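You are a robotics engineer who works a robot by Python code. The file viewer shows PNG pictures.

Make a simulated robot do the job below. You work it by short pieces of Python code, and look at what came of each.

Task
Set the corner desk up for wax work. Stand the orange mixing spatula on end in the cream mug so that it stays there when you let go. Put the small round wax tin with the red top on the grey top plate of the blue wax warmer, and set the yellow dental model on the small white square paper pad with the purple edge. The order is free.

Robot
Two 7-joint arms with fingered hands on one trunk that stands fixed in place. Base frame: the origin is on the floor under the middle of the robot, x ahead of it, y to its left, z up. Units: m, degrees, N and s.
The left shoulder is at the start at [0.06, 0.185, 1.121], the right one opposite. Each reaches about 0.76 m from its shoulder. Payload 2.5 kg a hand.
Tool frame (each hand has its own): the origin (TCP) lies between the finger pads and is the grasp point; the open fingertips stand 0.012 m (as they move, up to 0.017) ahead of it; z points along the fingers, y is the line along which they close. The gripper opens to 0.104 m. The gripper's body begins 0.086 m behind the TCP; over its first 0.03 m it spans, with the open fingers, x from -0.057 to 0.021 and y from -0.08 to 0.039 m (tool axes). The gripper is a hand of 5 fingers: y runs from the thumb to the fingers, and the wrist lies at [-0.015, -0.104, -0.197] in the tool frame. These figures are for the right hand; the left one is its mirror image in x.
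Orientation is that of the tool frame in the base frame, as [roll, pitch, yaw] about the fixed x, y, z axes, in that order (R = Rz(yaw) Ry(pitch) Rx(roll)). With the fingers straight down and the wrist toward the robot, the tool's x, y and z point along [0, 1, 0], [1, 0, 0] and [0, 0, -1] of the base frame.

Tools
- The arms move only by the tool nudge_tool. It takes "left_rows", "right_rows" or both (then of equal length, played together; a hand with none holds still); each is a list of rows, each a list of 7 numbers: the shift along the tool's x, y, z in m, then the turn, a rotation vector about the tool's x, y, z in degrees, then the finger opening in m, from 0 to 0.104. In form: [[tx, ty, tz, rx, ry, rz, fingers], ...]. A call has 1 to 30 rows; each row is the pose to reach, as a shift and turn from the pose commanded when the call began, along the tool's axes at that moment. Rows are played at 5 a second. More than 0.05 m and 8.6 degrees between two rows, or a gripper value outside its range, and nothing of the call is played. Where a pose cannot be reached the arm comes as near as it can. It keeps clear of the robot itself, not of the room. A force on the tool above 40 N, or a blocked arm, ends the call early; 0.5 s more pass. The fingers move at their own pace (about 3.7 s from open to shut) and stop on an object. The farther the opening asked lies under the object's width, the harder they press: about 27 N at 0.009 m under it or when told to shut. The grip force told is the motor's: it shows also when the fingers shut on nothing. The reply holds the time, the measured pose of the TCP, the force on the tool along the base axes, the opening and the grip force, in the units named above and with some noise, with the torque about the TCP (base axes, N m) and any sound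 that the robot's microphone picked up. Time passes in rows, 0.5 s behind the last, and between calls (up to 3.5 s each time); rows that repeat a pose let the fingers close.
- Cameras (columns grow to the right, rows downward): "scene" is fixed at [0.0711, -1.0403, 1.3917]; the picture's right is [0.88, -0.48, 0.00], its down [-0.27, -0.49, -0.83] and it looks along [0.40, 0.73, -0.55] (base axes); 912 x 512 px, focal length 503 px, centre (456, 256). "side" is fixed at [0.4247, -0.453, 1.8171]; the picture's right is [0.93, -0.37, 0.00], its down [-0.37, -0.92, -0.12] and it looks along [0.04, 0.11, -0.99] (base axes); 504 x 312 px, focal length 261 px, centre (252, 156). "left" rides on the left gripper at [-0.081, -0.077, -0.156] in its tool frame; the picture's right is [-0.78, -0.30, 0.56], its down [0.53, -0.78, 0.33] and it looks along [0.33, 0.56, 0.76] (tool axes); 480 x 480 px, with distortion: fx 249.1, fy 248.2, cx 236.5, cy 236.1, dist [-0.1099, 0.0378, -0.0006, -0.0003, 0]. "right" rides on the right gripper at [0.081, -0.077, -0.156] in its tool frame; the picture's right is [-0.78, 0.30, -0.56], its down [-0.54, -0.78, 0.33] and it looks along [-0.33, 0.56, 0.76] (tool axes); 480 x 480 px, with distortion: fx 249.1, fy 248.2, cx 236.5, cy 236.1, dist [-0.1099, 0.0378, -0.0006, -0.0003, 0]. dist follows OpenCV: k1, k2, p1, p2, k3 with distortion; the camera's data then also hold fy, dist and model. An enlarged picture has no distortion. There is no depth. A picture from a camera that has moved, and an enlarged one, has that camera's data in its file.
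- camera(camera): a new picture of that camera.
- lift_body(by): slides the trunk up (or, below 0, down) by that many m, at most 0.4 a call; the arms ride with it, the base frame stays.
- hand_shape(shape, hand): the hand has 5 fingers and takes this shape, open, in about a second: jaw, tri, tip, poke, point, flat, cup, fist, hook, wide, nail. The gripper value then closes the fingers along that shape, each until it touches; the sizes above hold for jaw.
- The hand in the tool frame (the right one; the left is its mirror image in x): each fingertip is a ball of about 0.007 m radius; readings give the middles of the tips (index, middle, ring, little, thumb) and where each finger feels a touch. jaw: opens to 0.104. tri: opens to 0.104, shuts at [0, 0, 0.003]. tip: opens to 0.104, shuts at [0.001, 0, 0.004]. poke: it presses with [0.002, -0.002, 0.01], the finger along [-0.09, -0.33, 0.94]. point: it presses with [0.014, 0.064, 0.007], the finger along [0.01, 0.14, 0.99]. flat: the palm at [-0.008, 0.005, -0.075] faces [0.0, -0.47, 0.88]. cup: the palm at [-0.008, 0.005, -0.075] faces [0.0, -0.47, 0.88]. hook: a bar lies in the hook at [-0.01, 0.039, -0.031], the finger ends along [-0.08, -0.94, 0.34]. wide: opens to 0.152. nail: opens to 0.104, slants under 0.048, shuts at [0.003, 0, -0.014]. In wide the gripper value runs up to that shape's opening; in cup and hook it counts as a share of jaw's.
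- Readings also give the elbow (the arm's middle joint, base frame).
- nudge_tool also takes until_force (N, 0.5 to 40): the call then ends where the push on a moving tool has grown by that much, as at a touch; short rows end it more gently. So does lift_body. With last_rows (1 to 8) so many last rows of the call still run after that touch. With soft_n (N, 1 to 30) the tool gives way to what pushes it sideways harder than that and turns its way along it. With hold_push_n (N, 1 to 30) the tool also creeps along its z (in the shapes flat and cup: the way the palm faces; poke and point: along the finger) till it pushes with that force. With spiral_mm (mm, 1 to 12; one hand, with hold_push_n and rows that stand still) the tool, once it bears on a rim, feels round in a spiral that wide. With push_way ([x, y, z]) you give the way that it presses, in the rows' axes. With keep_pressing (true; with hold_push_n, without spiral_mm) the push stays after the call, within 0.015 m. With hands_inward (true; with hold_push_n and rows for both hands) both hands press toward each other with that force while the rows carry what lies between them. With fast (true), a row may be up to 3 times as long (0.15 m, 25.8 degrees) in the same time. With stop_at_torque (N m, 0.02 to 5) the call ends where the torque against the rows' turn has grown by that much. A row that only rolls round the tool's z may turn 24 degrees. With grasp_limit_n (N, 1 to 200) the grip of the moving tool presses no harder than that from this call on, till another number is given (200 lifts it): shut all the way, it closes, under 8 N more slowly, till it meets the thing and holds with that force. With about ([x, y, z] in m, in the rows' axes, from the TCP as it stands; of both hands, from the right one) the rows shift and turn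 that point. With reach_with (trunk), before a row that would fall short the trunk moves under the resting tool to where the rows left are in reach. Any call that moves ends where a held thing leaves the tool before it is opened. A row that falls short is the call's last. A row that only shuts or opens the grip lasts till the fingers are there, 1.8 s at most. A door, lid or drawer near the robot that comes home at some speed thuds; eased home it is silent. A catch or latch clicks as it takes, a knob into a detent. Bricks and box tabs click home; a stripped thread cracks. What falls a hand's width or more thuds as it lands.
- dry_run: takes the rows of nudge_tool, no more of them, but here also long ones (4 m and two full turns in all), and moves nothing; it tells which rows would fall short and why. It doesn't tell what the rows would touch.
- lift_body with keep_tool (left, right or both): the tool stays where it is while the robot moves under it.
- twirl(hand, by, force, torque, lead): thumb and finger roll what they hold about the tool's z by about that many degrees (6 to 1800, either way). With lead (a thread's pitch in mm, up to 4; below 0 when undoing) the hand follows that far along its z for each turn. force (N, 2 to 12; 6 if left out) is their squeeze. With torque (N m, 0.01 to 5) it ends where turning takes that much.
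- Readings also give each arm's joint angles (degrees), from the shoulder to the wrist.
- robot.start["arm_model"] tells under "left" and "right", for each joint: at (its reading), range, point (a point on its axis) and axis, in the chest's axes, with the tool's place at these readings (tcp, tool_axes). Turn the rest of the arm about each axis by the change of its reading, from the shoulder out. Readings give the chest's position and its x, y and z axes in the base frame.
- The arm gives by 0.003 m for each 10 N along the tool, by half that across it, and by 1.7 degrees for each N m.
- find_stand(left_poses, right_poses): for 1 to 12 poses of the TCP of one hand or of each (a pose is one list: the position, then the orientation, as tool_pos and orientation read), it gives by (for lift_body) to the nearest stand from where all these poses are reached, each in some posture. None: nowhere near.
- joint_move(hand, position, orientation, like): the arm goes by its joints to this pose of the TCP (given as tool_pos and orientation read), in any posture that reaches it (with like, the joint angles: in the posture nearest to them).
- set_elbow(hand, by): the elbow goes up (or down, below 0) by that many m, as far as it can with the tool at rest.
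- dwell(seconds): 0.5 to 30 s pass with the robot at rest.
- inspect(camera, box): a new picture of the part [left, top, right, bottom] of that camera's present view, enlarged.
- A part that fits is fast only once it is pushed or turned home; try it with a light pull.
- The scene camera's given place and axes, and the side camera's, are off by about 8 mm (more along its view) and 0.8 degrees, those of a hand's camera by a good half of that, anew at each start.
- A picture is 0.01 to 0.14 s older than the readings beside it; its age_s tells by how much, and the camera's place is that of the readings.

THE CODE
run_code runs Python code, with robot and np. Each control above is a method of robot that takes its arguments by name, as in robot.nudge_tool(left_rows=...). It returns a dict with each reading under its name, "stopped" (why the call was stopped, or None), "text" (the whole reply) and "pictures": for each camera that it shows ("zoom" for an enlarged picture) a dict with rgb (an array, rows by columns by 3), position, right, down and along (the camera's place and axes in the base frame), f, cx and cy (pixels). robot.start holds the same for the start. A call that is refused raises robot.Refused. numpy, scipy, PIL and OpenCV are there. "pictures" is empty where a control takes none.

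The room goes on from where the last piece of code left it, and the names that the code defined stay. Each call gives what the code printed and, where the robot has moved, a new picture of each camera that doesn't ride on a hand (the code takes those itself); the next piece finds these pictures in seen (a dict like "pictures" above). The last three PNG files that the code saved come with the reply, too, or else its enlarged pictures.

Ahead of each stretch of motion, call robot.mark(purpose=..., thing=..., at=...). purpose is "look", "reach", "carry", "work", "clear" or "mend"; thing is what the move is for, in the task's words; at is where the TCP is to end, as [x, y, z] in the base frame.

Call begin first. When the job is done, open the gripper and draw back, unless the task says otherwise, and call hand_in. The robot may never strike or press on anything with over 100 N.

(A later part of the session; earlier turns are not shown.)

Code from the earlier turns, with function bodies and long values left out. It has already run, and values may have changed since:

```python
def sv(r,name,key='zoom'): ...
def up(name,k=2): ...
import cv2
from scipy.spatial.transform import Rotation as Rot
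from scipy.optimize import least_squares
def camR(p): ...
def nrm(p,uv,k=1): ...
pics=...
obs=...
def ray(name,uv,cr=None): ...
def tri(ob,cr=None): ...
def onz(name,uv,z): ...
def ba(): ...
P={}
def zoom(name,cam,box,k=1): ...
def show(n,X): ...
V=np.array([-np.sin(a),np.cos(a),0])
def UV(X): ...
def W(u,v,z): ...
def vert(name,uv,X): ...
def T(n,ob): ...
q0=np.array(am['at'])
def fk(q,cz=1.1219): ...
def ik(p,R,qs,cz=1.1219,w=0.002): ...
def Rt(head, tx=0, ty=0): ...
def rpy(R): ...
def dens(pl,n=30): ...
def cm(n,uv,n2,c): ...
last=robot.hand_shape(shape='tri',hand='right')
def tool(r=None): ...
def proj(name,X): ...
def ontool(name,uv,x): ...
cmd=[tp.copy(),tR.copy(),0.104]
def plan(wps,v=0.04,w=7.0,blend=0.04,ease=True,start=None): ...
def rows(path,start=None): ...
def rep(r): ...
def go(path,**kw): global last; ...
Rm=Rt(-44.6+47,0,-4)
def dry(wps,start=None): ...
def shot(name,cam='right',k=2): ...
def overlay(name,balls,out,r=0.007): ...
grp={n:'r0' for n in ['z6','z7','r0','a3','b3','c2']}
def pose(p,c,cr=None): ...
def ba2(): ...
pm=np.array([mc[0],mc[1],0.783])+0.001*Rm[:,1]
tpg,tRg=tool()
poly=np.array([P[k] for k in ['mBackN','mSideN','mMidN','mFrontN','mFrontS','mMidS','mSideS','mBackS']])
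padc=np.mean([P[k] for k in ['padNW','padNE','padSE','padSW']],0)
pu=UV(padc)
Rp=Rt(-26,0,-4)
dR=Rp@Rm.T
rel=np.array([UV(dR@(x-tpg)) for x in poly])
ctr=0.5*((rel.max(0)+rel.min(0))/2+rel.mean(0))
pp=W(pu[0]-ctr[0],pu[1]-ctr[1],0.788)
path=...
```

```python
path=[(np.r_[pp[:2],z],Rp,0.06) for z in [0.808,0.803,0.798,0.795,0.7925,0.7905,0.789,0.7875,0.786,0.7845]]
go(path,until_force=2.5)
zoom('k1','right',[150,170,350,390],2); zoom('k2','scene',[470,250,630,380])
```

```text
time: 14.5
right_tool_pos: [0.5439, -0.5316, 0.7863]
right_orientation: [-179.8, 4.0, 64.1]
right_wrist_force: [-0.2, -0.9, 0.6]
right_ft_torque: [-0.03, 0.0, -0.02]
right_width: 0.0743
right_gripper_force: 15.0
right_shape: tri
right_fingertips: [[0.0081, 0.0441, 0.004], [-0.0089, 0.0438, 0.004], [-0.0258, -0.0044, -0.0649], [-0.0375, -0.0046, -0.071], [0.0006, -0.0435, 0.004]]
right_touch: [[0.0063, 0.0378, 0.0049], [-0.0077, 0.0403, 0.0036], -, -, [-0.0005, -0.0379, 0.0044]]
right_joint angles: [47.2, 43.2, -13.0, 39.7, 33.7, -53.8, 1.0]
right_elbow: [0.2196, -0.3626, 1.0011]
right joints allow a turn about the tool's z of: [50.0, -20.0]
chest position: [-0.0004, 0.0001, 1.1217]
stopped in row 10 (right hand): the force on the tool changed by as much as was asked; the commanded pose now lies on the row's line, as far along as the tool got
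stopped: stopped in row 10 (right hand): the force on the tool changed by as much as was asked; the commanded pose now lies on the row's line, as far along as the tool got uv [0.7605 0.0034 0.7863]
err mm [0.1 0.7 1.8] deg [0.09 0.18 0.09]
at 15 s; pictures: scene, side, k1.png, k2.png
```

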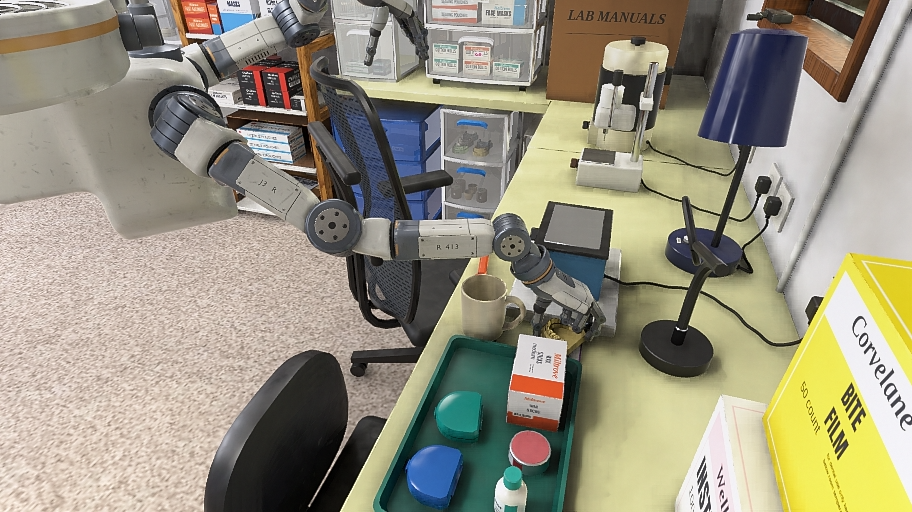

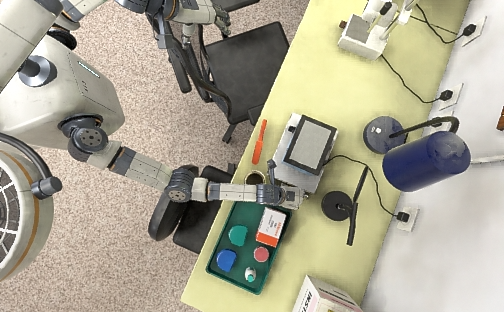

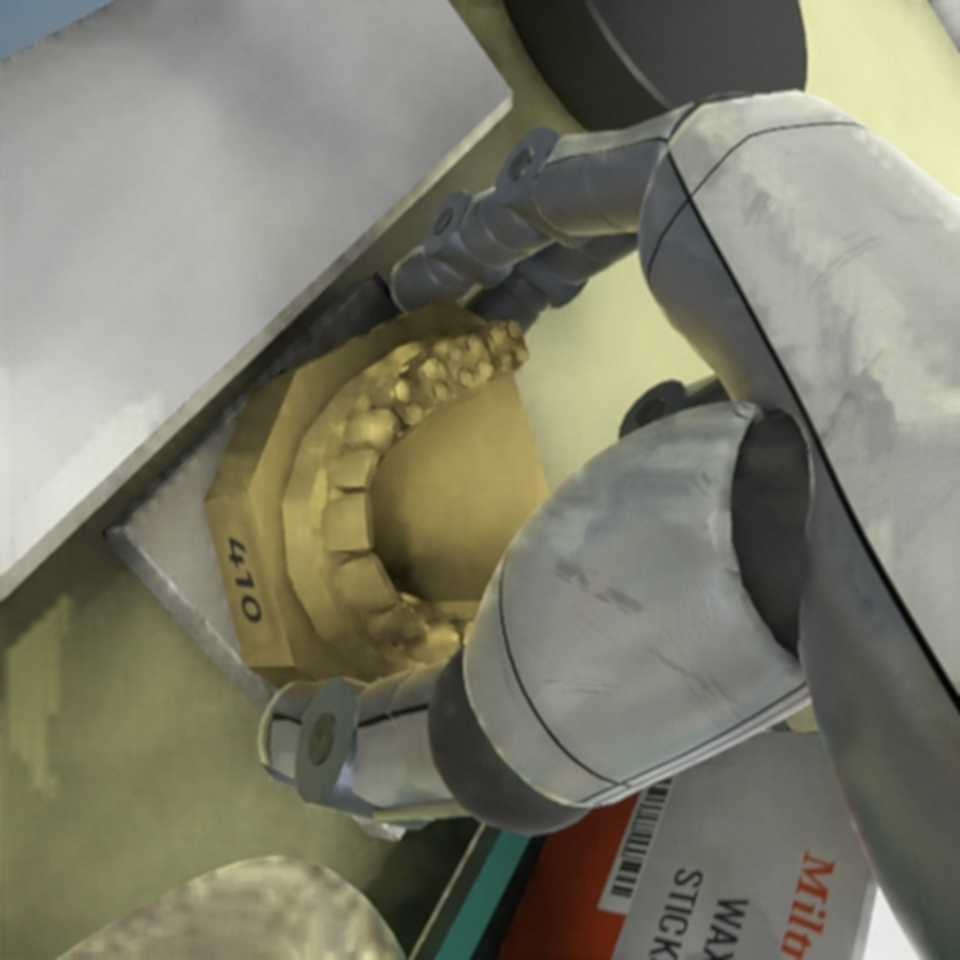

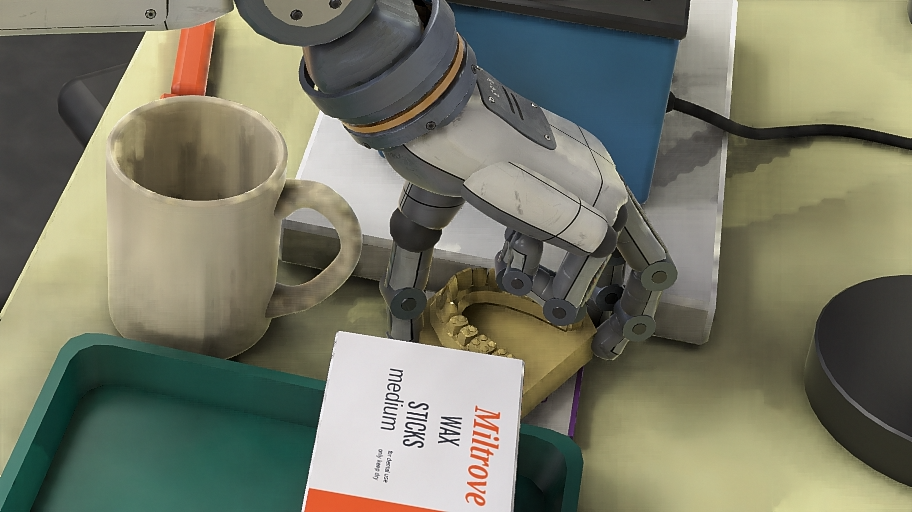

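```python
for uv in [(745,10),(500,620)]: show('tray E rim in',onz('b2',uv,0.786))
for uv in [(672,150),(495,575)]: show('tray E floor',onz('b2',uv,0.767))
for uv in [(640,5),(575,500)]: show('tray E rim in (scene)',onz('b1',uv,0.786))
print(cm('g3',(520,425),'b2',dens([(745,10),(500,620)],200)))
for uv in [(436,220),(604,220),(520,134),(520,307)]: print(np.linalg.norm((onz('b2',uv,0.788)-P['tin'])[:2]).round(4))
def handballs(g):
    h=g/2+0.007
    ch=[[((0.0006,-h,0.004),0.008),((0.002,-h-0.002,-0.018),0.010),((0.004,-0.042,-0.05),0.011),((0.006,-0.033,-0.083),0.016)],
        [((0.009,h,0.004),0.007),((0.01,h+0.009,-0.008),0.008),((0.012,0.05,-0.032),0.009),((0.013,0.03,-0.075),0.011)],
        [((-0.009,h,0.004),0.007),((-0.008,h+0.011,-0.008),0.008),((-0.007,0.056,-0.035),0.009),((-0.006,0.033,-0.075),0.011)],
        [((-0.04,-0.006,-0.068),0.007),((-0.042,-0.006,-0.045),0.008),((-0.045,0.014,-0.04),0.009),((-0.046,0.021,-0.078),0.012)]]
    B=[]
    for j,c in enumerate(ch):
        for (a,ra),(b,rb) in zip(c[:-1],c[1:]):
            for t in np.linspace(0,1,5): B.append((np.array(a)*(1-t)+np.array(b)*t,ra*(1-t)+rb*t,j))
    return B
def dbox(X):
    c=np.array([0.7388,-0.1358,0.802]); a=np.radians(3.7); d=UV(X)-c; d=np.array([d[0]*np.cos(a)+d[1]*np.sin(a),-d[0]*np.sin(a)+d[1]*np.cos(a),d[2]])
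    return np.linalg.norm(np.maximum(np.abs(d)-[0.0375,0.0602,0.035],0))
def dcyl(X,c,r,top): return np.hypot(max(np.linalg.norm((X-c)[:2])-r,0),max(X[2]-top,0))
def dwall(X): x=UV(X); return np.hypot(max(0.790-x[0],0),max(x[2]-0.787,0))
pt=np.r_[P['tin'][:2],0.783]
for tx,ty in [(0,0),(5,0),(5,5)]:
  for hd in range(-25,-60,-5):
    R=Rt(-44.6+hd,tx,ty); B=[(pt+R@b,r) for b,r,j in handballs(0.069)]
    print(tx,ty,hd,[round(1000*min(f(X)-r for X,r in B),1) for f in (dbox,dwall,lambda X:min(dcyl(X,P['cap'],0.019,0.822),dcyl(X,P['cap'],0.011,0.84)))])
```

```text
tray E rim in [ 0.4547 -0.6667  0.786 ] uv [ 0.7919 -0.1554  0.786 ]
tray E rim in [ 0.305  -0.8165  0.786 ] uv [ 0.7905 -0.3672  0.786 ]
tray E floor [ 0.4143 -0.7042  0.767 ] uv [ 0.7895 -0.2105  0.767 ]
tray E floor [ 0.3066 -0.8094  0.767 ] uv [ 0.7866 -0.361   0.767 ]
tray E rim in (scene) [ 0.4505 -0.676   0.786 ] uv [ 0.7954 -0.165   0.786 ]
tray E rim in (scene) [ 0.3414 -0.7879  0.786 ] uv [ 0.7963 -0.3213  0.786 ]
[([0.358, -0.764, 0.784], 0.0)]
0.028
0.0279
0.0274
0.0281
0 0 -25 [np.float64(16.2), np.float64(-7.5), np.float64(5.1)]
0 0 -30 [np.float64(13.4), np.float64(-7.5), np.float64(5.4)]
0 0 -35 [np.float64(10.8), np.float64(-7.5), np.float64(6.6)]
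0 0 -40 [np.float64(8.2), np.float64(-6.7), np.float64(8.5)]
0 0 -45 [np.float64(6.0), np.float64(-6.2), np.float64(11.1)]
0 0 -50 [np.float64(3.9), np.float64(-4.0), np.float64(14.1)]
0 0 -55 [np.float64(2.2), np.float64(-1.6), np.float64(17.1)]
5 0 -25 [np.float64(13.5), np.float64(-7.2), np.float64(6.3)]
5 0 -30 [np.float64(10.4), np.float64(-7.2), np.float64(7.3)]
5 0 -35 [np.float64(7.5), np.float64(-6.2), np.float64(9.0)]
5 0 -40 [np.float64(4.8), np.float64(-5.2), np.float64(11.4)]
5 0 -45 [np.float64(2.4), np.float64(-3.8), np.float64(14.3)]
5 0 -50 [np.float64(0.2), np.float64(-1.6), np.float64(17.5)]
5 0 -55 [np.float64(-1.6), np.float64(0.8), np.float64(20.2)]
5 5 -25 [np.float64(17.7), np.float64(-7.2), np.float64(3.0)]
5 5 -30 [np.float64(14.3), np.float64(-7.2), np.float64(4.4)]
5 5 -35 [np.float64(11.2), np.float64(-6.0), np.float64(6.3)]
5 5 -40 [np.float64(8.2), np.float64(-4.4), np.float64(8.9)]
5 5 -45 [np.float64(5.5), np.float64(-3.0), np.float64(12.1)]
5 5 -50 [np.float64(2.9), np.float64(-0.9), np.float64(15.7)]
5 5 -55 [np.float64(0.7), np.float64(1.6), np.float64(16.8)]
at 15 s; pictures: none, as the robot has not moved
```

```python
from scipy.optimize import differential_evolution
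def ev(x,verbose=False,use=(0,1,2,3)):
    hd,tx,ty,dx,dy,z,g=x
    R=Rt(-44.6+hd,tx,ty); p=np.r_[P['tin'][:2],z]+R@np.array([dx,dy,-0.004]); B=[(p+R@b,r) for b,r,j in handballs(g) if j in use]
    cl=[min(f(X)-r for X,r in B) for f in (dbox,dwall,lambda X:min(dcyl(X,P['cap'],0.019,0.822),dcyl(X,P['cap'],0.011,0.84))-0.003,lambda X:dcyl(X,P['tin'],0.028,0.7904))]
    hs=[(p+R@np.array(t))[2] for t in [(0,-0.034,0.004),(0.009,0.033,0.004),(-0.009,0.033,0.004)]]
    if verbose: print(np.round(x,4),(np.array(cl)*1000).round(1),np.round(hs,4)); return p,R
    return -min(cl)+3*max(0,0.776-min(hs))+3*max(0,max(hs)-0.784)
s=differential_evolution(ev,[(-75,-30),(0,8),(0,14),(-0.003,0.003),(-0.003,0.003),(0.777,0.783),(0.06,0.075)],seed=1,maxiter=30,popsize=8,tol=1e-3,polish=False)
ev(s.x,True)
for x in [(-55,5,10,-0.002,0,0.78,0.066),(-58,5,12,-0.002,0,0.78,0.066),(-60,5,14,-0.002,0,0.78,0.066),(-62,4,14,-0.002,0,0.78,0.066)]:
    p,R=ev(x,True); print(ik(p,R,q0)[0].round(0),ik(p,R,q0)[1])
    for hd in (-20,-35,-50):
        q,e,er=ik(W(0.751,0.188,0.912),Rt(hd,x[1],x[2]),np.array(last['right_joint angles'])); print('   ',hd,q.round(0),round(e,4))
```

```text
[-5.43035e+01  2.80440e+00  1.26110e+01 -3.00000e-03 -1.00000e-03
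  7.81000e-01  6.83000e-02] [5.6 5.5 6.1 5.5] [0.7787 0.7839 0.78  ]
[-5.5e+01  5.0e+00  1.0e+01 -2.0e-03  0.0e+00  7.8e-01  6.6e-02] [3.9 5.5 7.9 3.9] [0.7767 0.784  0.7809]
[ 19.  58.   1.  50.  15. -64.  80.] 3.0744678269231994e-05
    -20 [ 71.  29. -16.  30.  32. -58.   5.] 0.0
    -35 [ 67.  28. -18.  39.  18. -63.  29.] 0.0
    -50 [ 69.  24. -21.  37.   7. -67.  49.] 0.0
[-5.8e+01  5.0e+00  1.2e+01 -2.0e-03  0.0e+00  7.8e-01  6.6e-02] [3.2 7.5 4.  3.9] [0.7767 0.7843 0.7805]
[ 18.  58.   2.  50.  14. -65.  84.] 2.976035694663278e-05
    -20 [ 71.  29. -15.  29.  33. -58.   4.] 0.0
    -35 [ 66.  28. -17.  40.  20. -62.  29.] 0.0
    -50 [ 67.  25. -20.  40.   7. -67.  49.] 0.0
[-6.0e+01  5.0e+00  1.4e+01 -2.0e-03  0.0e+00  7.8e-01  6.6e-02] [2.9 9.1 1.1 3.9] [0.7766 0.7845 0.7801]
[ 17.  58.   3.  52.  13. -65.  87.] 2.8147625540899014e-05
    -20 [ 71.  29. -14.  28.  35. -58.   3.] 0.0
    -35 [ 65.  29. -16.  41.  21. -62.  29.] 0.0
    -50 [ 65.  26. -18.  43.   8. -67.  49.] 0.0
[-6.2e+01  4.0e+00  1.4e+01 -2.0e-03  0.0e+00  7.8e-01  6.6e-02] [ 2.8  9.9 -0.5  3.9] [0.7772 0.7839 0.7796]
[ 19.  57.   2.  50.  13. -66.  88.] 3.0043708213695103e-05
    -20 [ 74.  29. -14.  24.  35. -57.   1.] 0.0
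    -35 [ 67.  28. -16.  39.  22. -62.  28.] 0.0
    -50 [ 67.  26. -18.  41.   9. -67.  48.] 0.0
at 15 s; pictures: none, as the robot has not moved
```

```python
xt=(-53,4,11,-0.002,-0.0005,0.780,0.068)
ptin,Rtin=ev(xt,True)
here=cmd[0].copy(); Rh=cmd[1].copy()
robot.mark(purpose='clear',thing='yellow dental model',at=[float(here[0]),float(here[1]),float(here[2])])
go([(here,Rh,0.088)])
path=plan([(np.r_[here[:2],0.845],Rh,0.088,0.02),(np.r_[here[:2],0.90],Rh,0.088),(np.r_[ptin[:2],0.90],Rtin,0.066),(ptin+[0,0,0.055],Rtin,0.066,0.02)],v=0.03,w=7.5,blend=0.035)
print(len(path),dry(path))
if last['right_width']>0.083:
    robot.mark(purpose='reach',thing='small round wax tin with the red top',at=[float(x) for x in ptin])
    go(path)
    shot('m0'); zoom('m1','right',[130,180,340,400],2); zoom('m2','scene',[440,310,640,512])
```

```text
[-5.3e+01  4.0e+00  1.1e+01 -2.0e-03 -5.0e-04  7.8e-01  6.8e-02] [5.6 3.9 9.1 5.4] [0.7773 0.7836 0.7801]
time: 15.8
right_tool_pos: [0.5431, -0.5315, 0.7876]
right_orientation: [-179.9, 3.8, 64.1]
right_wrist_force: [-0.3, -0.2, 0.3]
right_mean force: [-0.12, -0.17, 0.22]
right_ft_torque: [-0.01, 0.02, 0.02]
right_width: 0.0899
right_gripper_force: 0.0
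right_shape: tri
right_fingertips: [[0.0091, 0.0518, 0.0042], [-0.0097, 0.0511, 0.0034], [-0.0246, -0.0061, -0.0572], [-0.037, -0.008, -0.0642], [-0.0002, -0.0514, 0.0028]]
right_joint angles: [46.6, 43.4, -12.8, 40.4, 33.8, -54.0, 1.4]
right_elbow: [0.216, -0.3672, 0.9978]
right joints allow a turn about the tool's z of: [50.0, -20.0]
chest position: [-0.0004, 0.0001, 1.1217]
stopped: None uv [0.7599 0.0029 0.7876]
err mm [-0.8  0.1  1.3] deg [ 0.14 -0.18  0.01]
20 every row is in reach
time: 20.3
right_tool_pos: [0.3561, -0.6995, 0.8391]
right_orientation: [176.0, -11.0, -7.8]
right_wrist_force: [0.1, -0.1, -0.8]
right_ft_torque: [-0.01, 0.0, 0.0]
right_width: 0.065
right_gripper_force: 0.0
right_shape: tri
right_fingertips: [[0.0094, 0.0399, 0.0034], [-0.0084, 0.0401, 0.0042], [-0.024, -0.0066, -0.0553], [-0.0371, -0.0084, -0.0618], [-0.0002, -0.0413, 0.0031]]
right_joint angles: [16.0, 58.3, 15.7, 59.1, 13.1, -72.5, 70.0]
right_elbow: [0.117, -0.4169, 0.9941]
right joints allow a turn about the tool's z of: [30.0, -80.0]
chest position: [-0.0004, 0.0001, 1.122]
stopped: None uv [ 0.7447 -0.248   0.8391]
err mm [-0.5  0.2  0.6] deg [-0.   0.  -0.2]
at 20 s; pictures: scene, side, m0.png, m1.png, m2.png
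```

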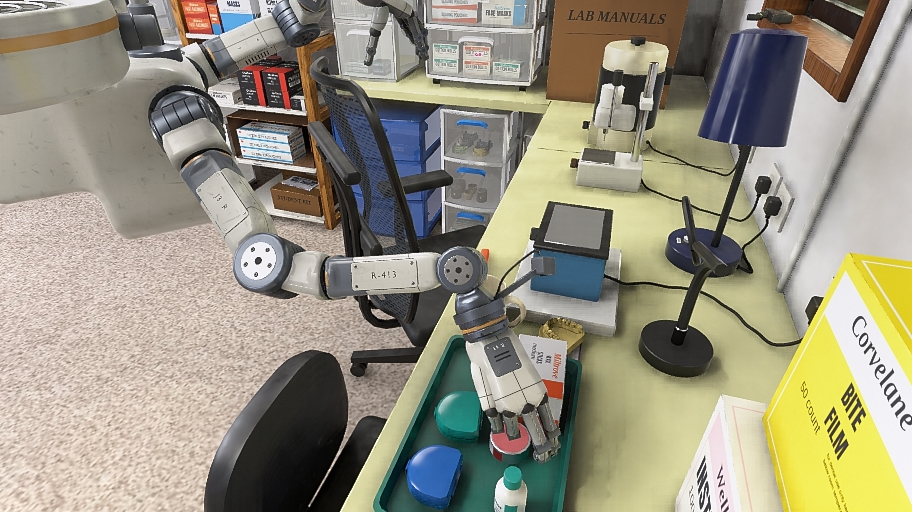

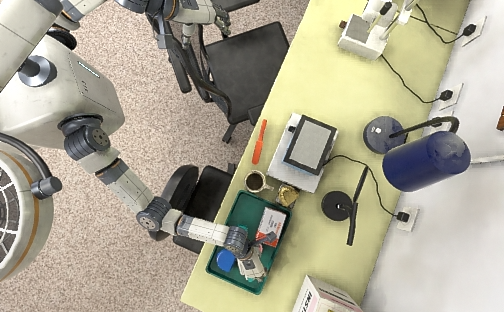

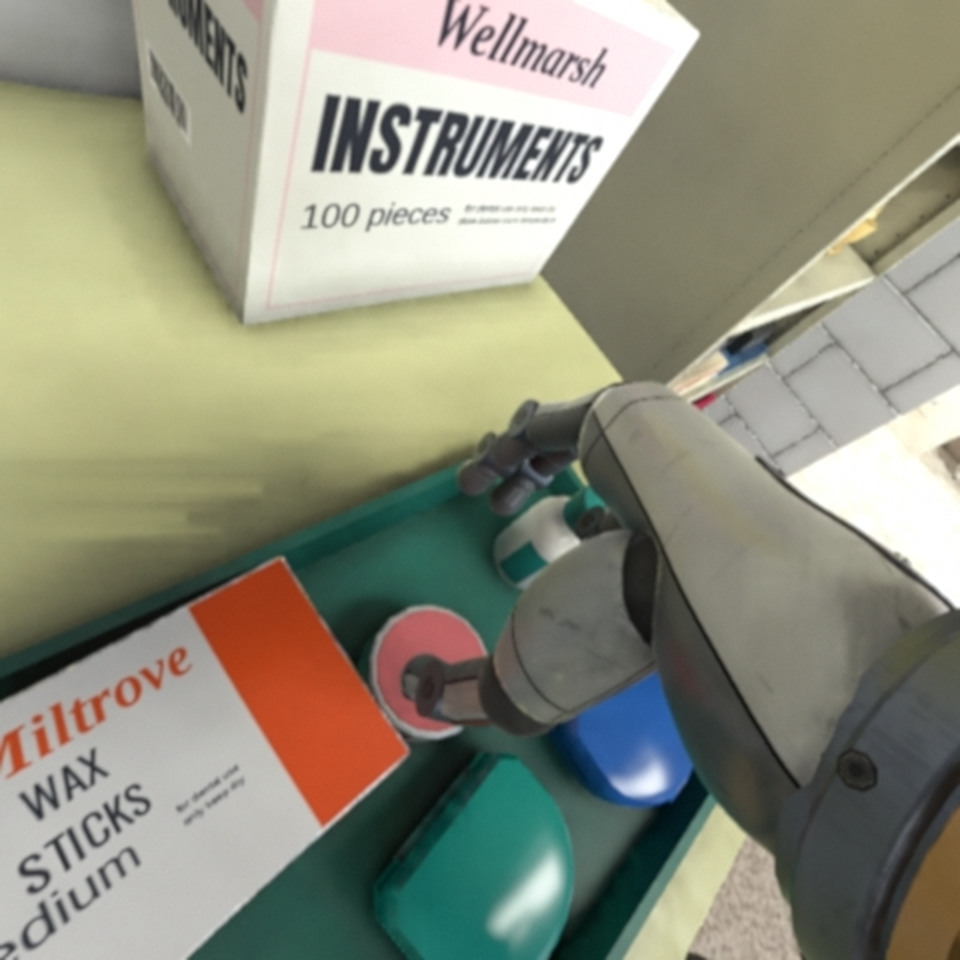

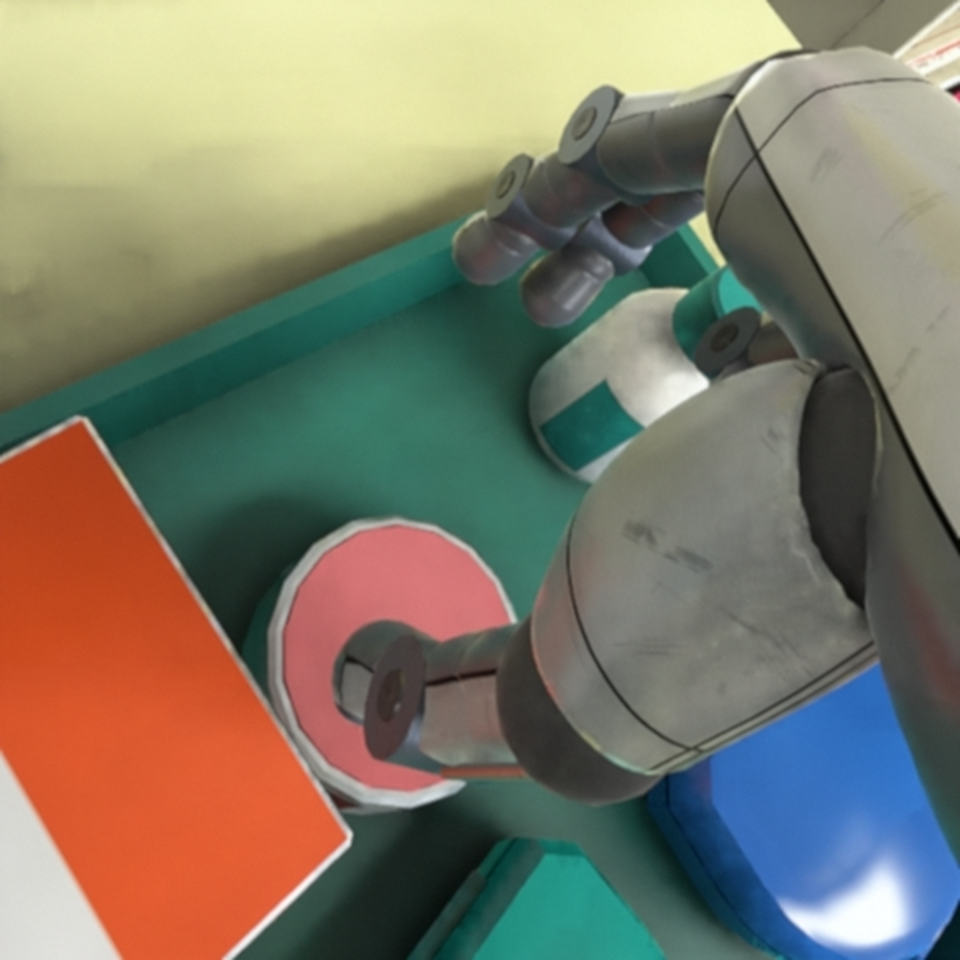

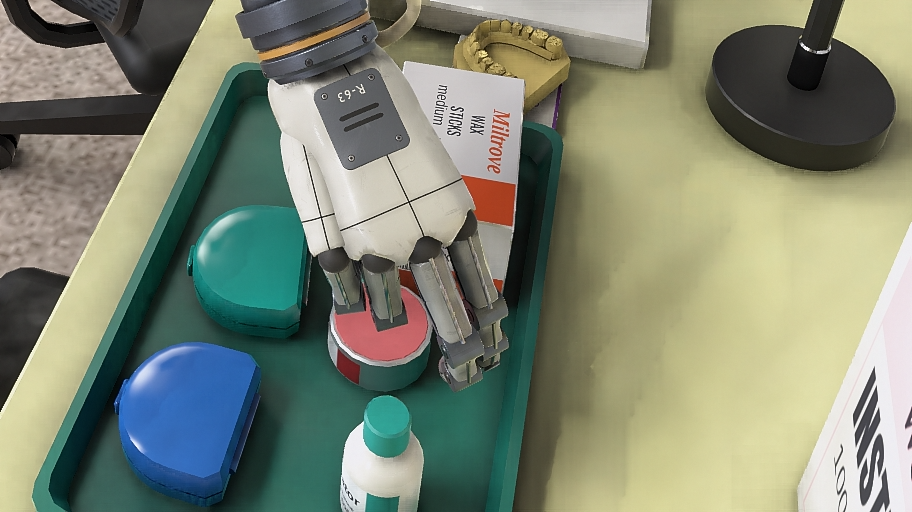

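```python
for k,uv in [('boxSE',(84,416)),('boxSW',(353,840))]: print(k,uv,proj('m1',P[k]).round(0)); show(k,onz('m1',uv,0.837))
def circ(name,uvs,z):
    X=np.array([onz(name,uv,z) for uv in uvs]); s=least_squares(lambda c:np.linalg.norm(X[:,:2]-c[:2],axis=1)-c[2],[*X[:,:2].mean(0),0.03]); return np.r_[s.x[:2],z],s.x[2]
c,r_=circ('m1',[(282,660),(297,590),(350,537),(400,525),(460,548),(505,605),(300,728),(345,775),(410,791)],0.7904); show('tin',c); print(r_)
tp,tR=tool()
for n,uv,x in [('th IP disc',(390,697),0.009),('th MCP',(585,690),0.004),('idx DIP',(508,182),0.018),('idx PIP',(586,122),0.02)]: print(n,ontool('m1',uv,x))
print('th MCP',ontool('m1',(585,690),0.0),ontool('m1',(585,690),0.008))
print(tri({'k1':(515,730),'k2':(414,228)}))
pk=np.array([0.5439,-0.5316,0.7863]); Rk=Rot.from_euler('xyz',[-179.8,4.0,64.1],degrees=True).as_matrix()
print('MCP tool',Rk.T@(tri({'k1':(520,730),'k2':(414,228)})[0]-pk))
B=handballs(0.067)
im=cv2.imread('m1.png'); cv2.imwrite('o1.png',im); pics['o1']=pics['m1']
for b,r,j in B[::5]+B[4::15]: overlay('o1',[tp+tR@b],'o1.png',r)
zoom('m3','side',[255,170,320,220],2)
```

```text
boxSE (84, 416) [ 87. 410.]
boxSE [ 0.4197 -0.6838  0.837 ] uv [ 0.779  -0.1922  0.837 ]
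boxSW (353, 840) [360. 831.]
boxSW [ 0.3639 -0.6351  0.837 ] uv [ 0.705  -0.1967  0.837 ]
tin [ 0.3453 -0.673   0.7904] uv [ 0.7184 -0.2368  0.7904]
0.02542449769384881
th IP disc [ 0.009  -0.0486 -0.0193]
th MCP [ 0.004  -0.0456 -0.0544]
idx DIP [ 0.018   0.0407 -0.0153]
idx PIP [ 0.02    0.0397 -0.0407]
th MCP [ 0.     -0.0441 -0.0491] [ 0.008  -0.0471 -0.0597]
(array([ 0.50667953, -0.50722205,  0.83777204]), [array([ 0.00049119, -0.00023888,  0.00016112]), array([-0.00049119,  0.00023888, -0.00016112])])
MCP tool [ 0.00164455 -0.04427883 -0.05192448]
at 20 s; pictures: o1.png, m3.png
```

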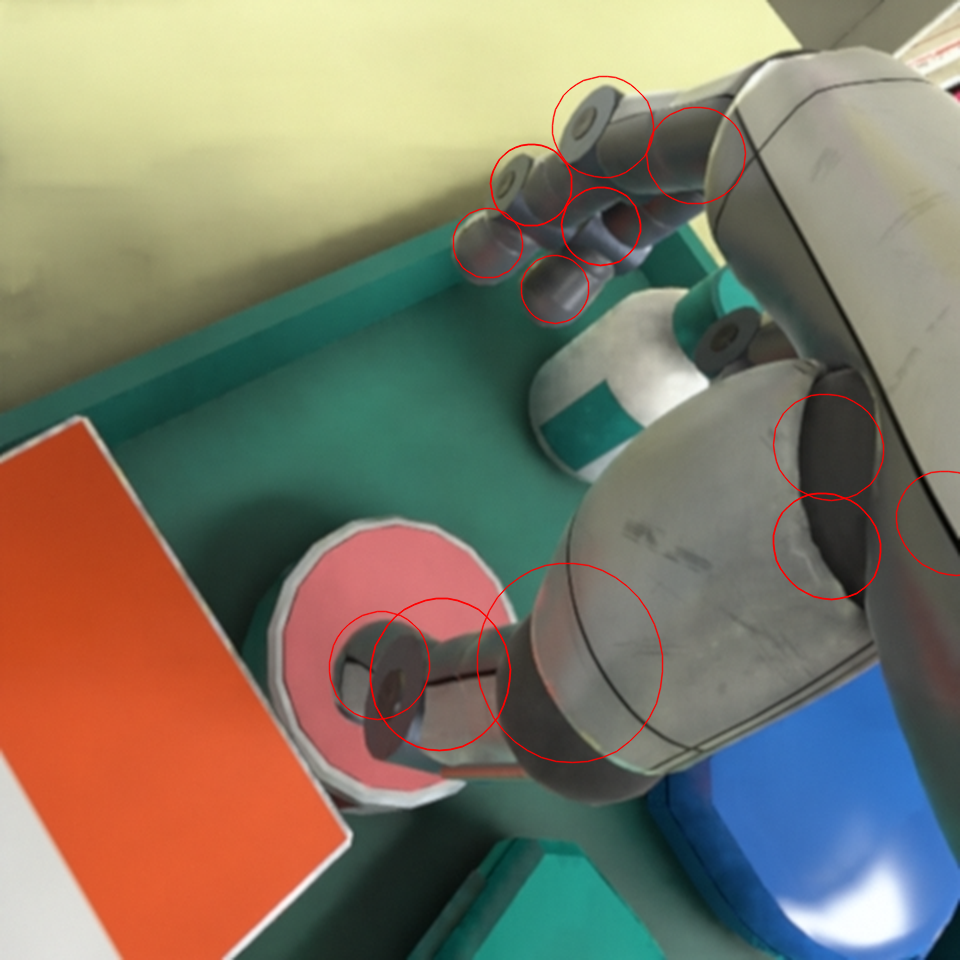

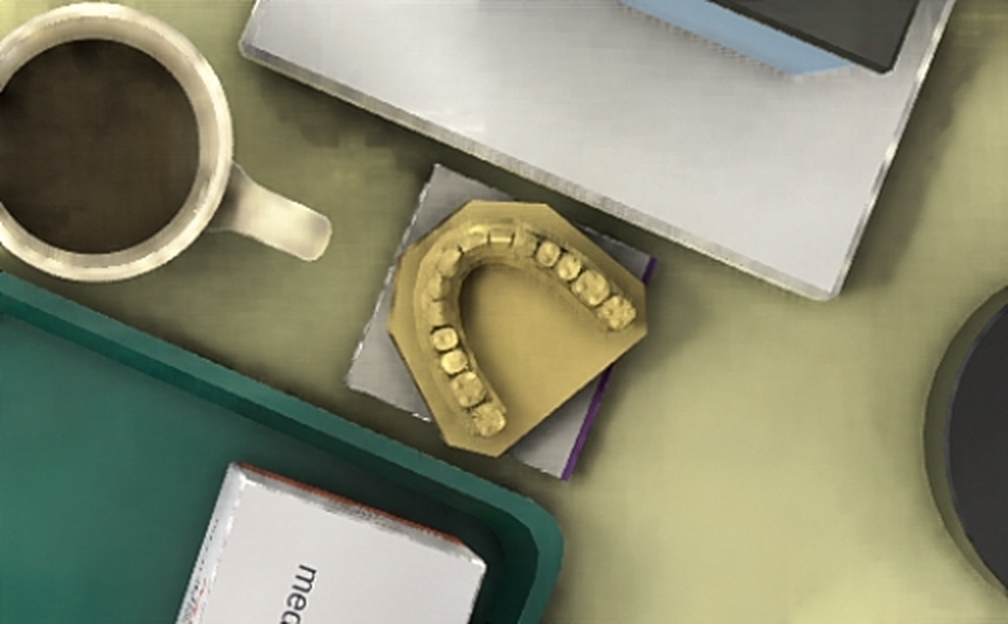

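```python
zoom('n1','scene',[460,400,570,502])
zoom('n2','right',[160,280,340,480],2)
for n,uv in [('b2',(318,120)),('b2',(345,0)),('b2',(354,5)),('b2',(337,85)),('a2',(403,518)),('a2',(385,495))]: show('case '+n,onz(n,uv,0.788))
for uv in [(540,850),(505,842),(480,872),(410,958),(460,958)]: show('case m1',onz('m1',uv,0.788))
c2,r2=circ('m2',[(335,325),(345,345),(365,358),(385,361),(410,354),(427,335),(425,310)],0.7904); show('tin',c2); print(r2)
```

```text
case b2 [ 0.3086 -0.646   0.788 ] uv [ 0.6734 -0.2433  0.788 ]
case b2 [ 0.3315 -0.6132  0.788 ] uv [ 0.6666 -0.2039  0.788 ]
case b2 [ 0.3336 -0.6158  0.788 ] uv [ 0.67   -0.2042  0.788 ]
case b2 [ 0.3187 -0.6379  0.788 ] uv [ 0.6748 -0.2304  0.788 ]
case a2 [ 0.3481 -0.5893  0.788 ] uv [ 0.6617 -0.1752  0.788 ]
case a2 [ 0.3458 -0.5818  0.788 ] uv [ 0.6547 -0.1714  0.788 ]
case m1 [ 0.309  -0.6433  0.788 ] uv [ 0.6717 -0.241   0.788 ]
case m1 [ 0.3169 -0.6434  0.788 ] uv [ 0.6774 -0.2356  0.788 ]
case m1 [ 0.3215 -0.6376  0.788 ] uv [ 0.6766 -0.2283  0.788 ]
case m1 [ 0.3332 -0.6224  0.788 ] uv [ 0.6743 -0.2092  0.788 ]
case m1 [ 0.3234 -0.6236  0.788 ] uv [ 0.6682 -0.217   0.788 ]
tin [ 0.3445 -0.6735  0.7904] uv [ 0.7183 -0.2376  0.7904]
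0.02584270915593206
at 20 s; pictures: n1.png, n2.png
```

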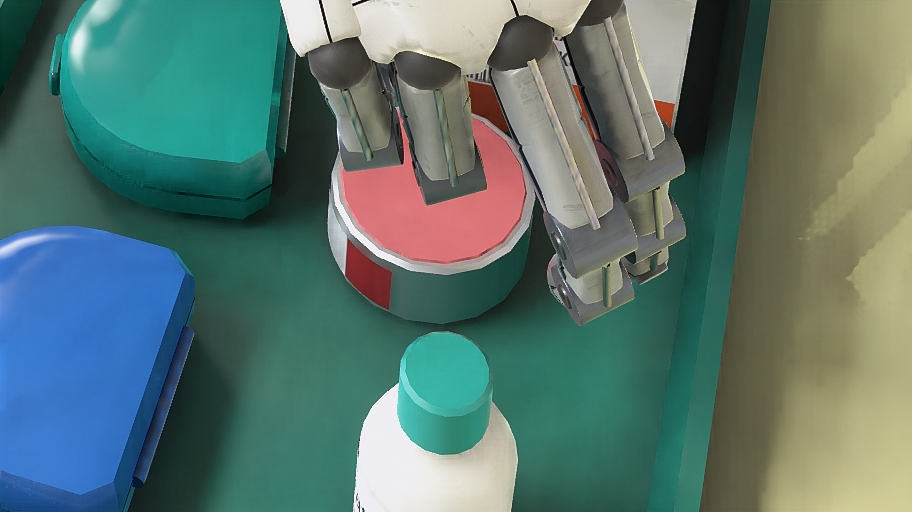

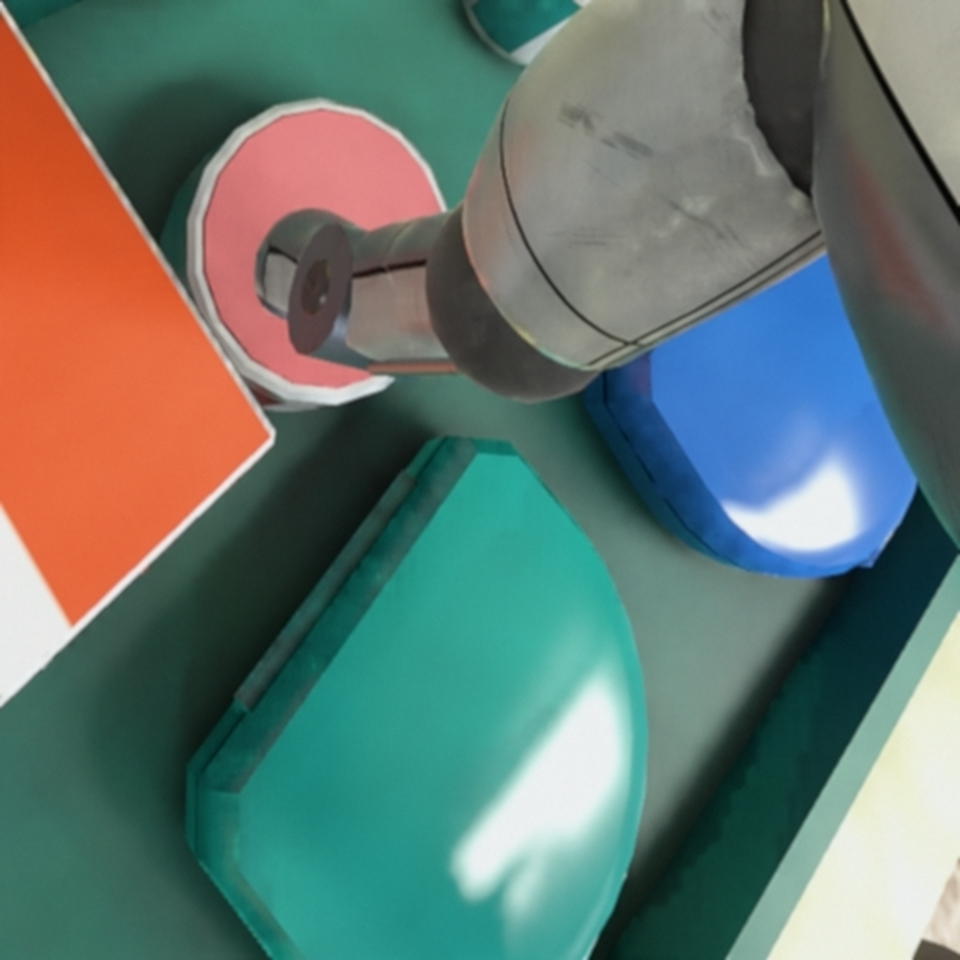

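```python
P['tin']=(c+c2)/2
for k in ['tin','tinlabel']: obs.pop(k,None)
show('hinge',tri({'n2':(408,470),'n1':(285,152),'b2':(337,85)})[0]); show('hingeN',onz('n2',(236,697),0.78))
def handballs(g):
    h=g/2+0.007
    ch=[[((0.0,-h-0.001,0.004),0.008),((0.001,-h-0.006,-0.017),0.010),((0.003,-0.045,-0.052),0.012),((0.006,-0.033,-0.083),0.016)],
        [((0.009,h,0.004),0.007),((0.01,h+0.007,-0.008),0.008),((0.012,0.048,-0.032),0.009),((0.013,0.03,-0.075),0.011)],
        [((-0.009,h,0.004),0.007),((-0.009,h+0.011,-0.008),0.009),((-0.008,0.056,-0.035),0.009),((-0.006,0.033,-0.075),0.011)],
        [((-0.04,-0.006,-0.068),0.007),((-0.042,-0.006,-0.045),0.008),((-0.045,0.014,-0.04),0.009),((-0.046,0.021,-0.078),0.012)]]
    B=[]
    for j,c in enumerate(ch):
        for (a,ra),(b,rb) in zip(c[:-1],c[1:]):
            for t in np.linspace(0,1,5): B.append((np.array(a)*(1-t)+np.array(b)*t,ra*(1-t)+rb*t,j))
    return B
def dcase(X): x=UV(X); return np.hypot(max((x[0]-(0.6765-0.178*(x[1]+0.23)))*0.985,0),max(x[2]-0.792,0))
for tx,ty in [(4,6),(4,9),(5,11)]:
  for hd in range(-30,-52,-3):
    R=Rt(-44.6+hd,tx,ty); p=np.r_[P['tin'][:2],0.78]+R@np.array([0,0.0015,-0.004]); B=[(p+R@b,r) for b,r,j in handballs(0.066)]
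    print(tx,ty,hd,[round(float(1000*min(f(X)-r for X,r in B)),1) for f in (dbox,dcase,dwall,lambda X:dcyl(X,P['tin'],0.028,0.7904))])
```

```text
hinge [ 0.3178 -0.6389  0.7796] uv [ 0.6749 -0.2318  0.7796]
hingeN [ 0.3442 -0.6021  0.78  ] uv [ 0.6679 -0.1871  0.78  ]
4 6 -30 [20.2, -3.8, 19.9, 3.4]
4 6 -33 [18.1, -2.3, 20.8, 3.4]
4 6 -36 [16.0, -0.7, 21.8, 3.4]
4 6 -39 [14.0, 0.9, 22.9, 3.4]
4 6 -42 [11.9, 2.5, 24.1, 3.4]
4 6 -45 [9.7, 4.2, 25.5, 3.4]
4 6 -48 [7.6, 6.0, 26.9, 3.4]
4 6 -51 [5.5, 8.0, 28.5, 3.4]
4 9 -30 [20.1, -4.2, 20.5, 3.4]
4 9 -33 [18.1, -2.7, 21.4, 3.4]
4 9 -36 [16.1, -1.1, 22.4, 3.4]
4 9 -39 [14.1, 0.3, 23.6, 3.4]
4 9 -42 [12.1, 1.8, 24.8, 3.4]
4 9 -45 [10.1, 3.5, 26.2, 3.4]
4 9 -48 [8.0, 5.3, 27.7, 3.4]
4 9 -51 [5.9, 7.2, 29.2, 3.4]
5 11 -30 [19.9, -4.6, 21.4, 3.4]
5 11 -33 [17.9, -3.2, 22.4, 3.4]
5 11 -36 [15.9, -2.0, 23.4, 3.4]
5 11 -39 [13.9, -0.6, 24.6, 3.4]
5 11 -42 [11.9, 0.9, 25.8, 3.4]
5 11 -45 [9.8, 2.6, 27.2, 3.4]
5 11 -48 [7.8, 4.5, 28.7, 3.4]
5 11 -51 [5.7, 6.4, 30.3, 3.4]
at 20 s; pictures: none, as the robot has not moved
```

```python
Rtin=Rt(-44.6-49,4,8); ptin=np.r_[P['tin'][:2],0.7795]+Rtin@np.array([0,0.001,-0.004]); show('ptin',ptin)
for hd in (-30,-38,-45):
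    q,e,er=ik(W(0.751,0.188,0.914),Rt(hd,4,8),np.array(last['right_joint angles'])); print('   ',hd,q.round(0),round(e,4))
robot.mark(purpose='reach',thing='small round wax tin with the red top',at=[float(x) for x in ptin])
path=plan([(ptin+[0,0,0.042]-0.002*V,Rtin,0.066),(ptin+[0,0,0.025],Rtin,0.066),(ptin,Rtin,0.066)],v=0.008,blend=0.008,ease=False)
go(path,until_force=4)
zoom('p1','right',[150,180,350,400],2); zoom('p2','scene',[450,390,570,502])
```

```text
ptin [ 0.3443 -0.6739  0.7835] uv [ 0.7184 -0.2381  0.7835]
    -30 [ 70.  24.  -8.  34.  13. -62.  17.] 0.0
    -38 [ 69.  23. -10.  35.   7. -64.  29.] 0.0
    -45 [ 70.  22. -12.  34.   2. -66.  38.] 0.0
time: 23.5
right_tool_pos: [0.3459, -0.674, 0.7838]
right_orientation: [176.1, -8.0, -3.7]
right_wrist_force: [0.3, -1.6, 0.1]
right_ft_torque: [0.01, -0.01, -0.03]
right_width: 0.065
right_gripper_force: 0.0
right_shape: tri
right_fingertips: [[0.0094, 0.0399, 0.0034], [-0.0084, 0.0401, 0.0042], [-0.024, -0.0066, -0.0553], [-0.0371, -0.0084, -0.0618], [-0.0002, -0.0413, 0.0031]]
right_joint angles: [6.3, 53.4, 18.2, 64.1, 11.8, -69.3, 70.9]
right_elbow: [0.0956, -0.4052, 0.9715]
right joints allow a turn about the tool's z of: [40.0, -50.0]
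chest position: [-0.0003, 0.0001, 1.122]
stopped: None uv [ 0.7195 -0.237   0.7838]
err mm [ 1.6 -0.1  0.3] deg [ 0.1  -0.01 -0.09]
at 24 s; pictures: scene, side, p1.png, p2.png
```

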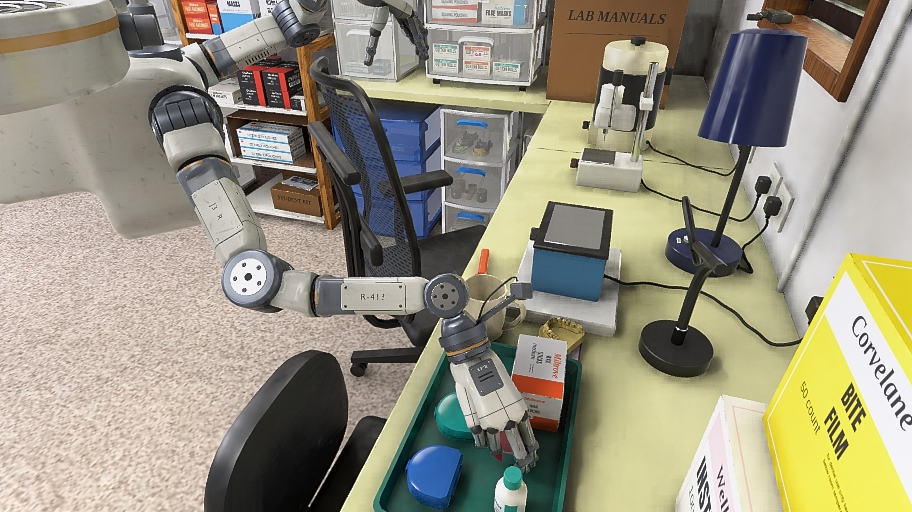

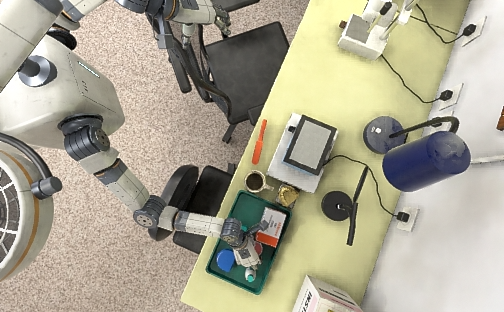

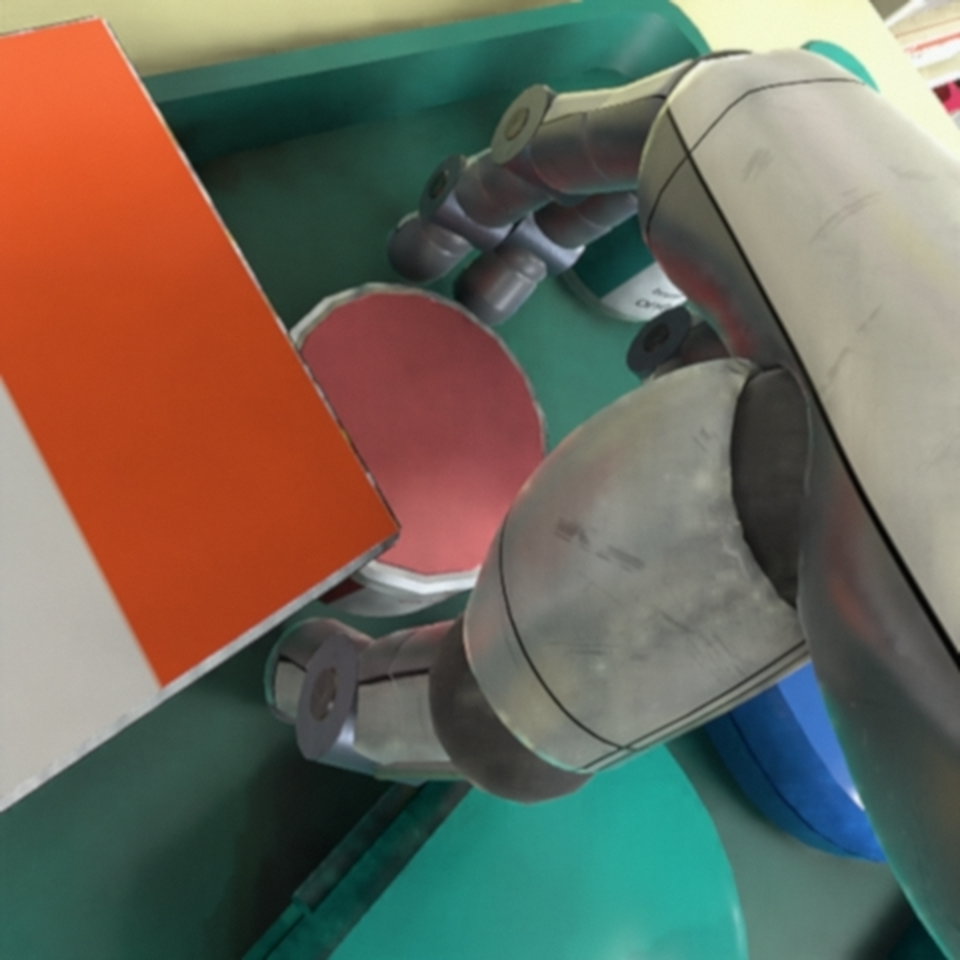

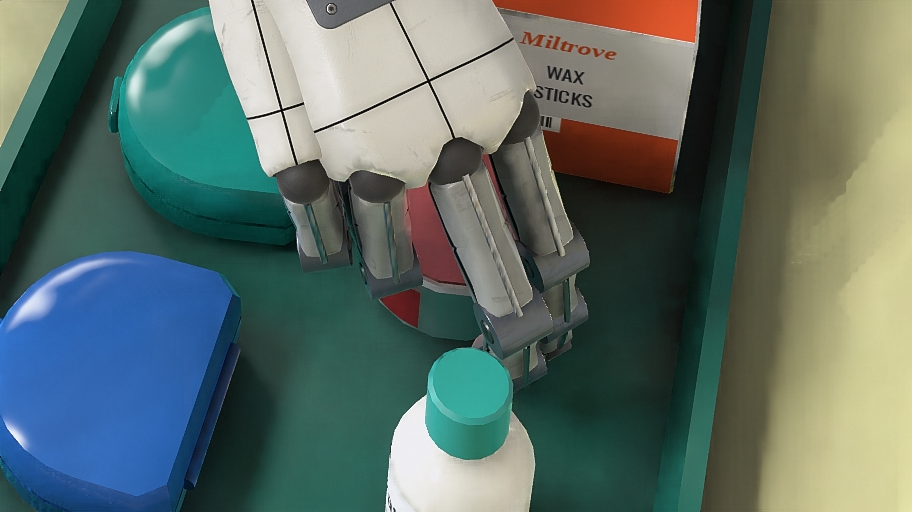

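```python
c3,r3=circ('p1',[(305,340),(335,305),(380,292),(450,308),(505,360),(538,420),(410,571),(465,572)],0.7904); show('tin',c3); print(r3)
go([(ptin,Rtin,0.04)],grasp_limit_n=12)
zoom('q1','right',[150,180,350,400],2); zoom('q2','scene',[450,390,570,502])
```

```text
tin [ 0.3476 -0.6735  0.7904] uv [ 0.7204 -0.2355  0.7904]
0.025509572049765582
time: 24.6
right_tool_pos: [0.3457, -0.6742, 0.7841]
right_orientation: [176.1, -8.1, -3.7]
right_wrist_force: [-0.9, -0.8, 0.5]
right_mean force: [-0.35, 0.16, 0.25]
right_ft_torque: [-0.01, -0.01, -0.02]
right_width: 0.0493
right_gripper_force: 12.1
right_shape: tri
right_fingertips: [[0.0083, 0.0331, 0.0035], [-0.0092, 0.033, 0.004], [-0.0247, -0.0073, -0.0604], [-0.036, -0.0076, -0.0664], [-0.0002, -0.0325, 0.0031]]
right_touch: [[0.0073, 0.0282, 0.0031], [-0.0082, 0.0283, 0.0033], -, -, [0.0, -0.0261, 0.0031]]
right_joint angles: [6.3, 53.4, 18.3, 64.1, 11.8, -69.3, 70.9]
right_elbow: [0.0956, -0.4052, 0.9715]
right joints allow a turn about the tool's z of: [40.0, -50.0]
chest position: [-0.0004, 0.0001, 1.122]
stopped: None uv [ 0.7195 -0.2373  0.7841]
err mm [ 1.4 -0.3  0.6] deg [ 0.09 -0.11 -0.09]
at 25 s; pictures: scene, side, q1.png, q2.png
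```

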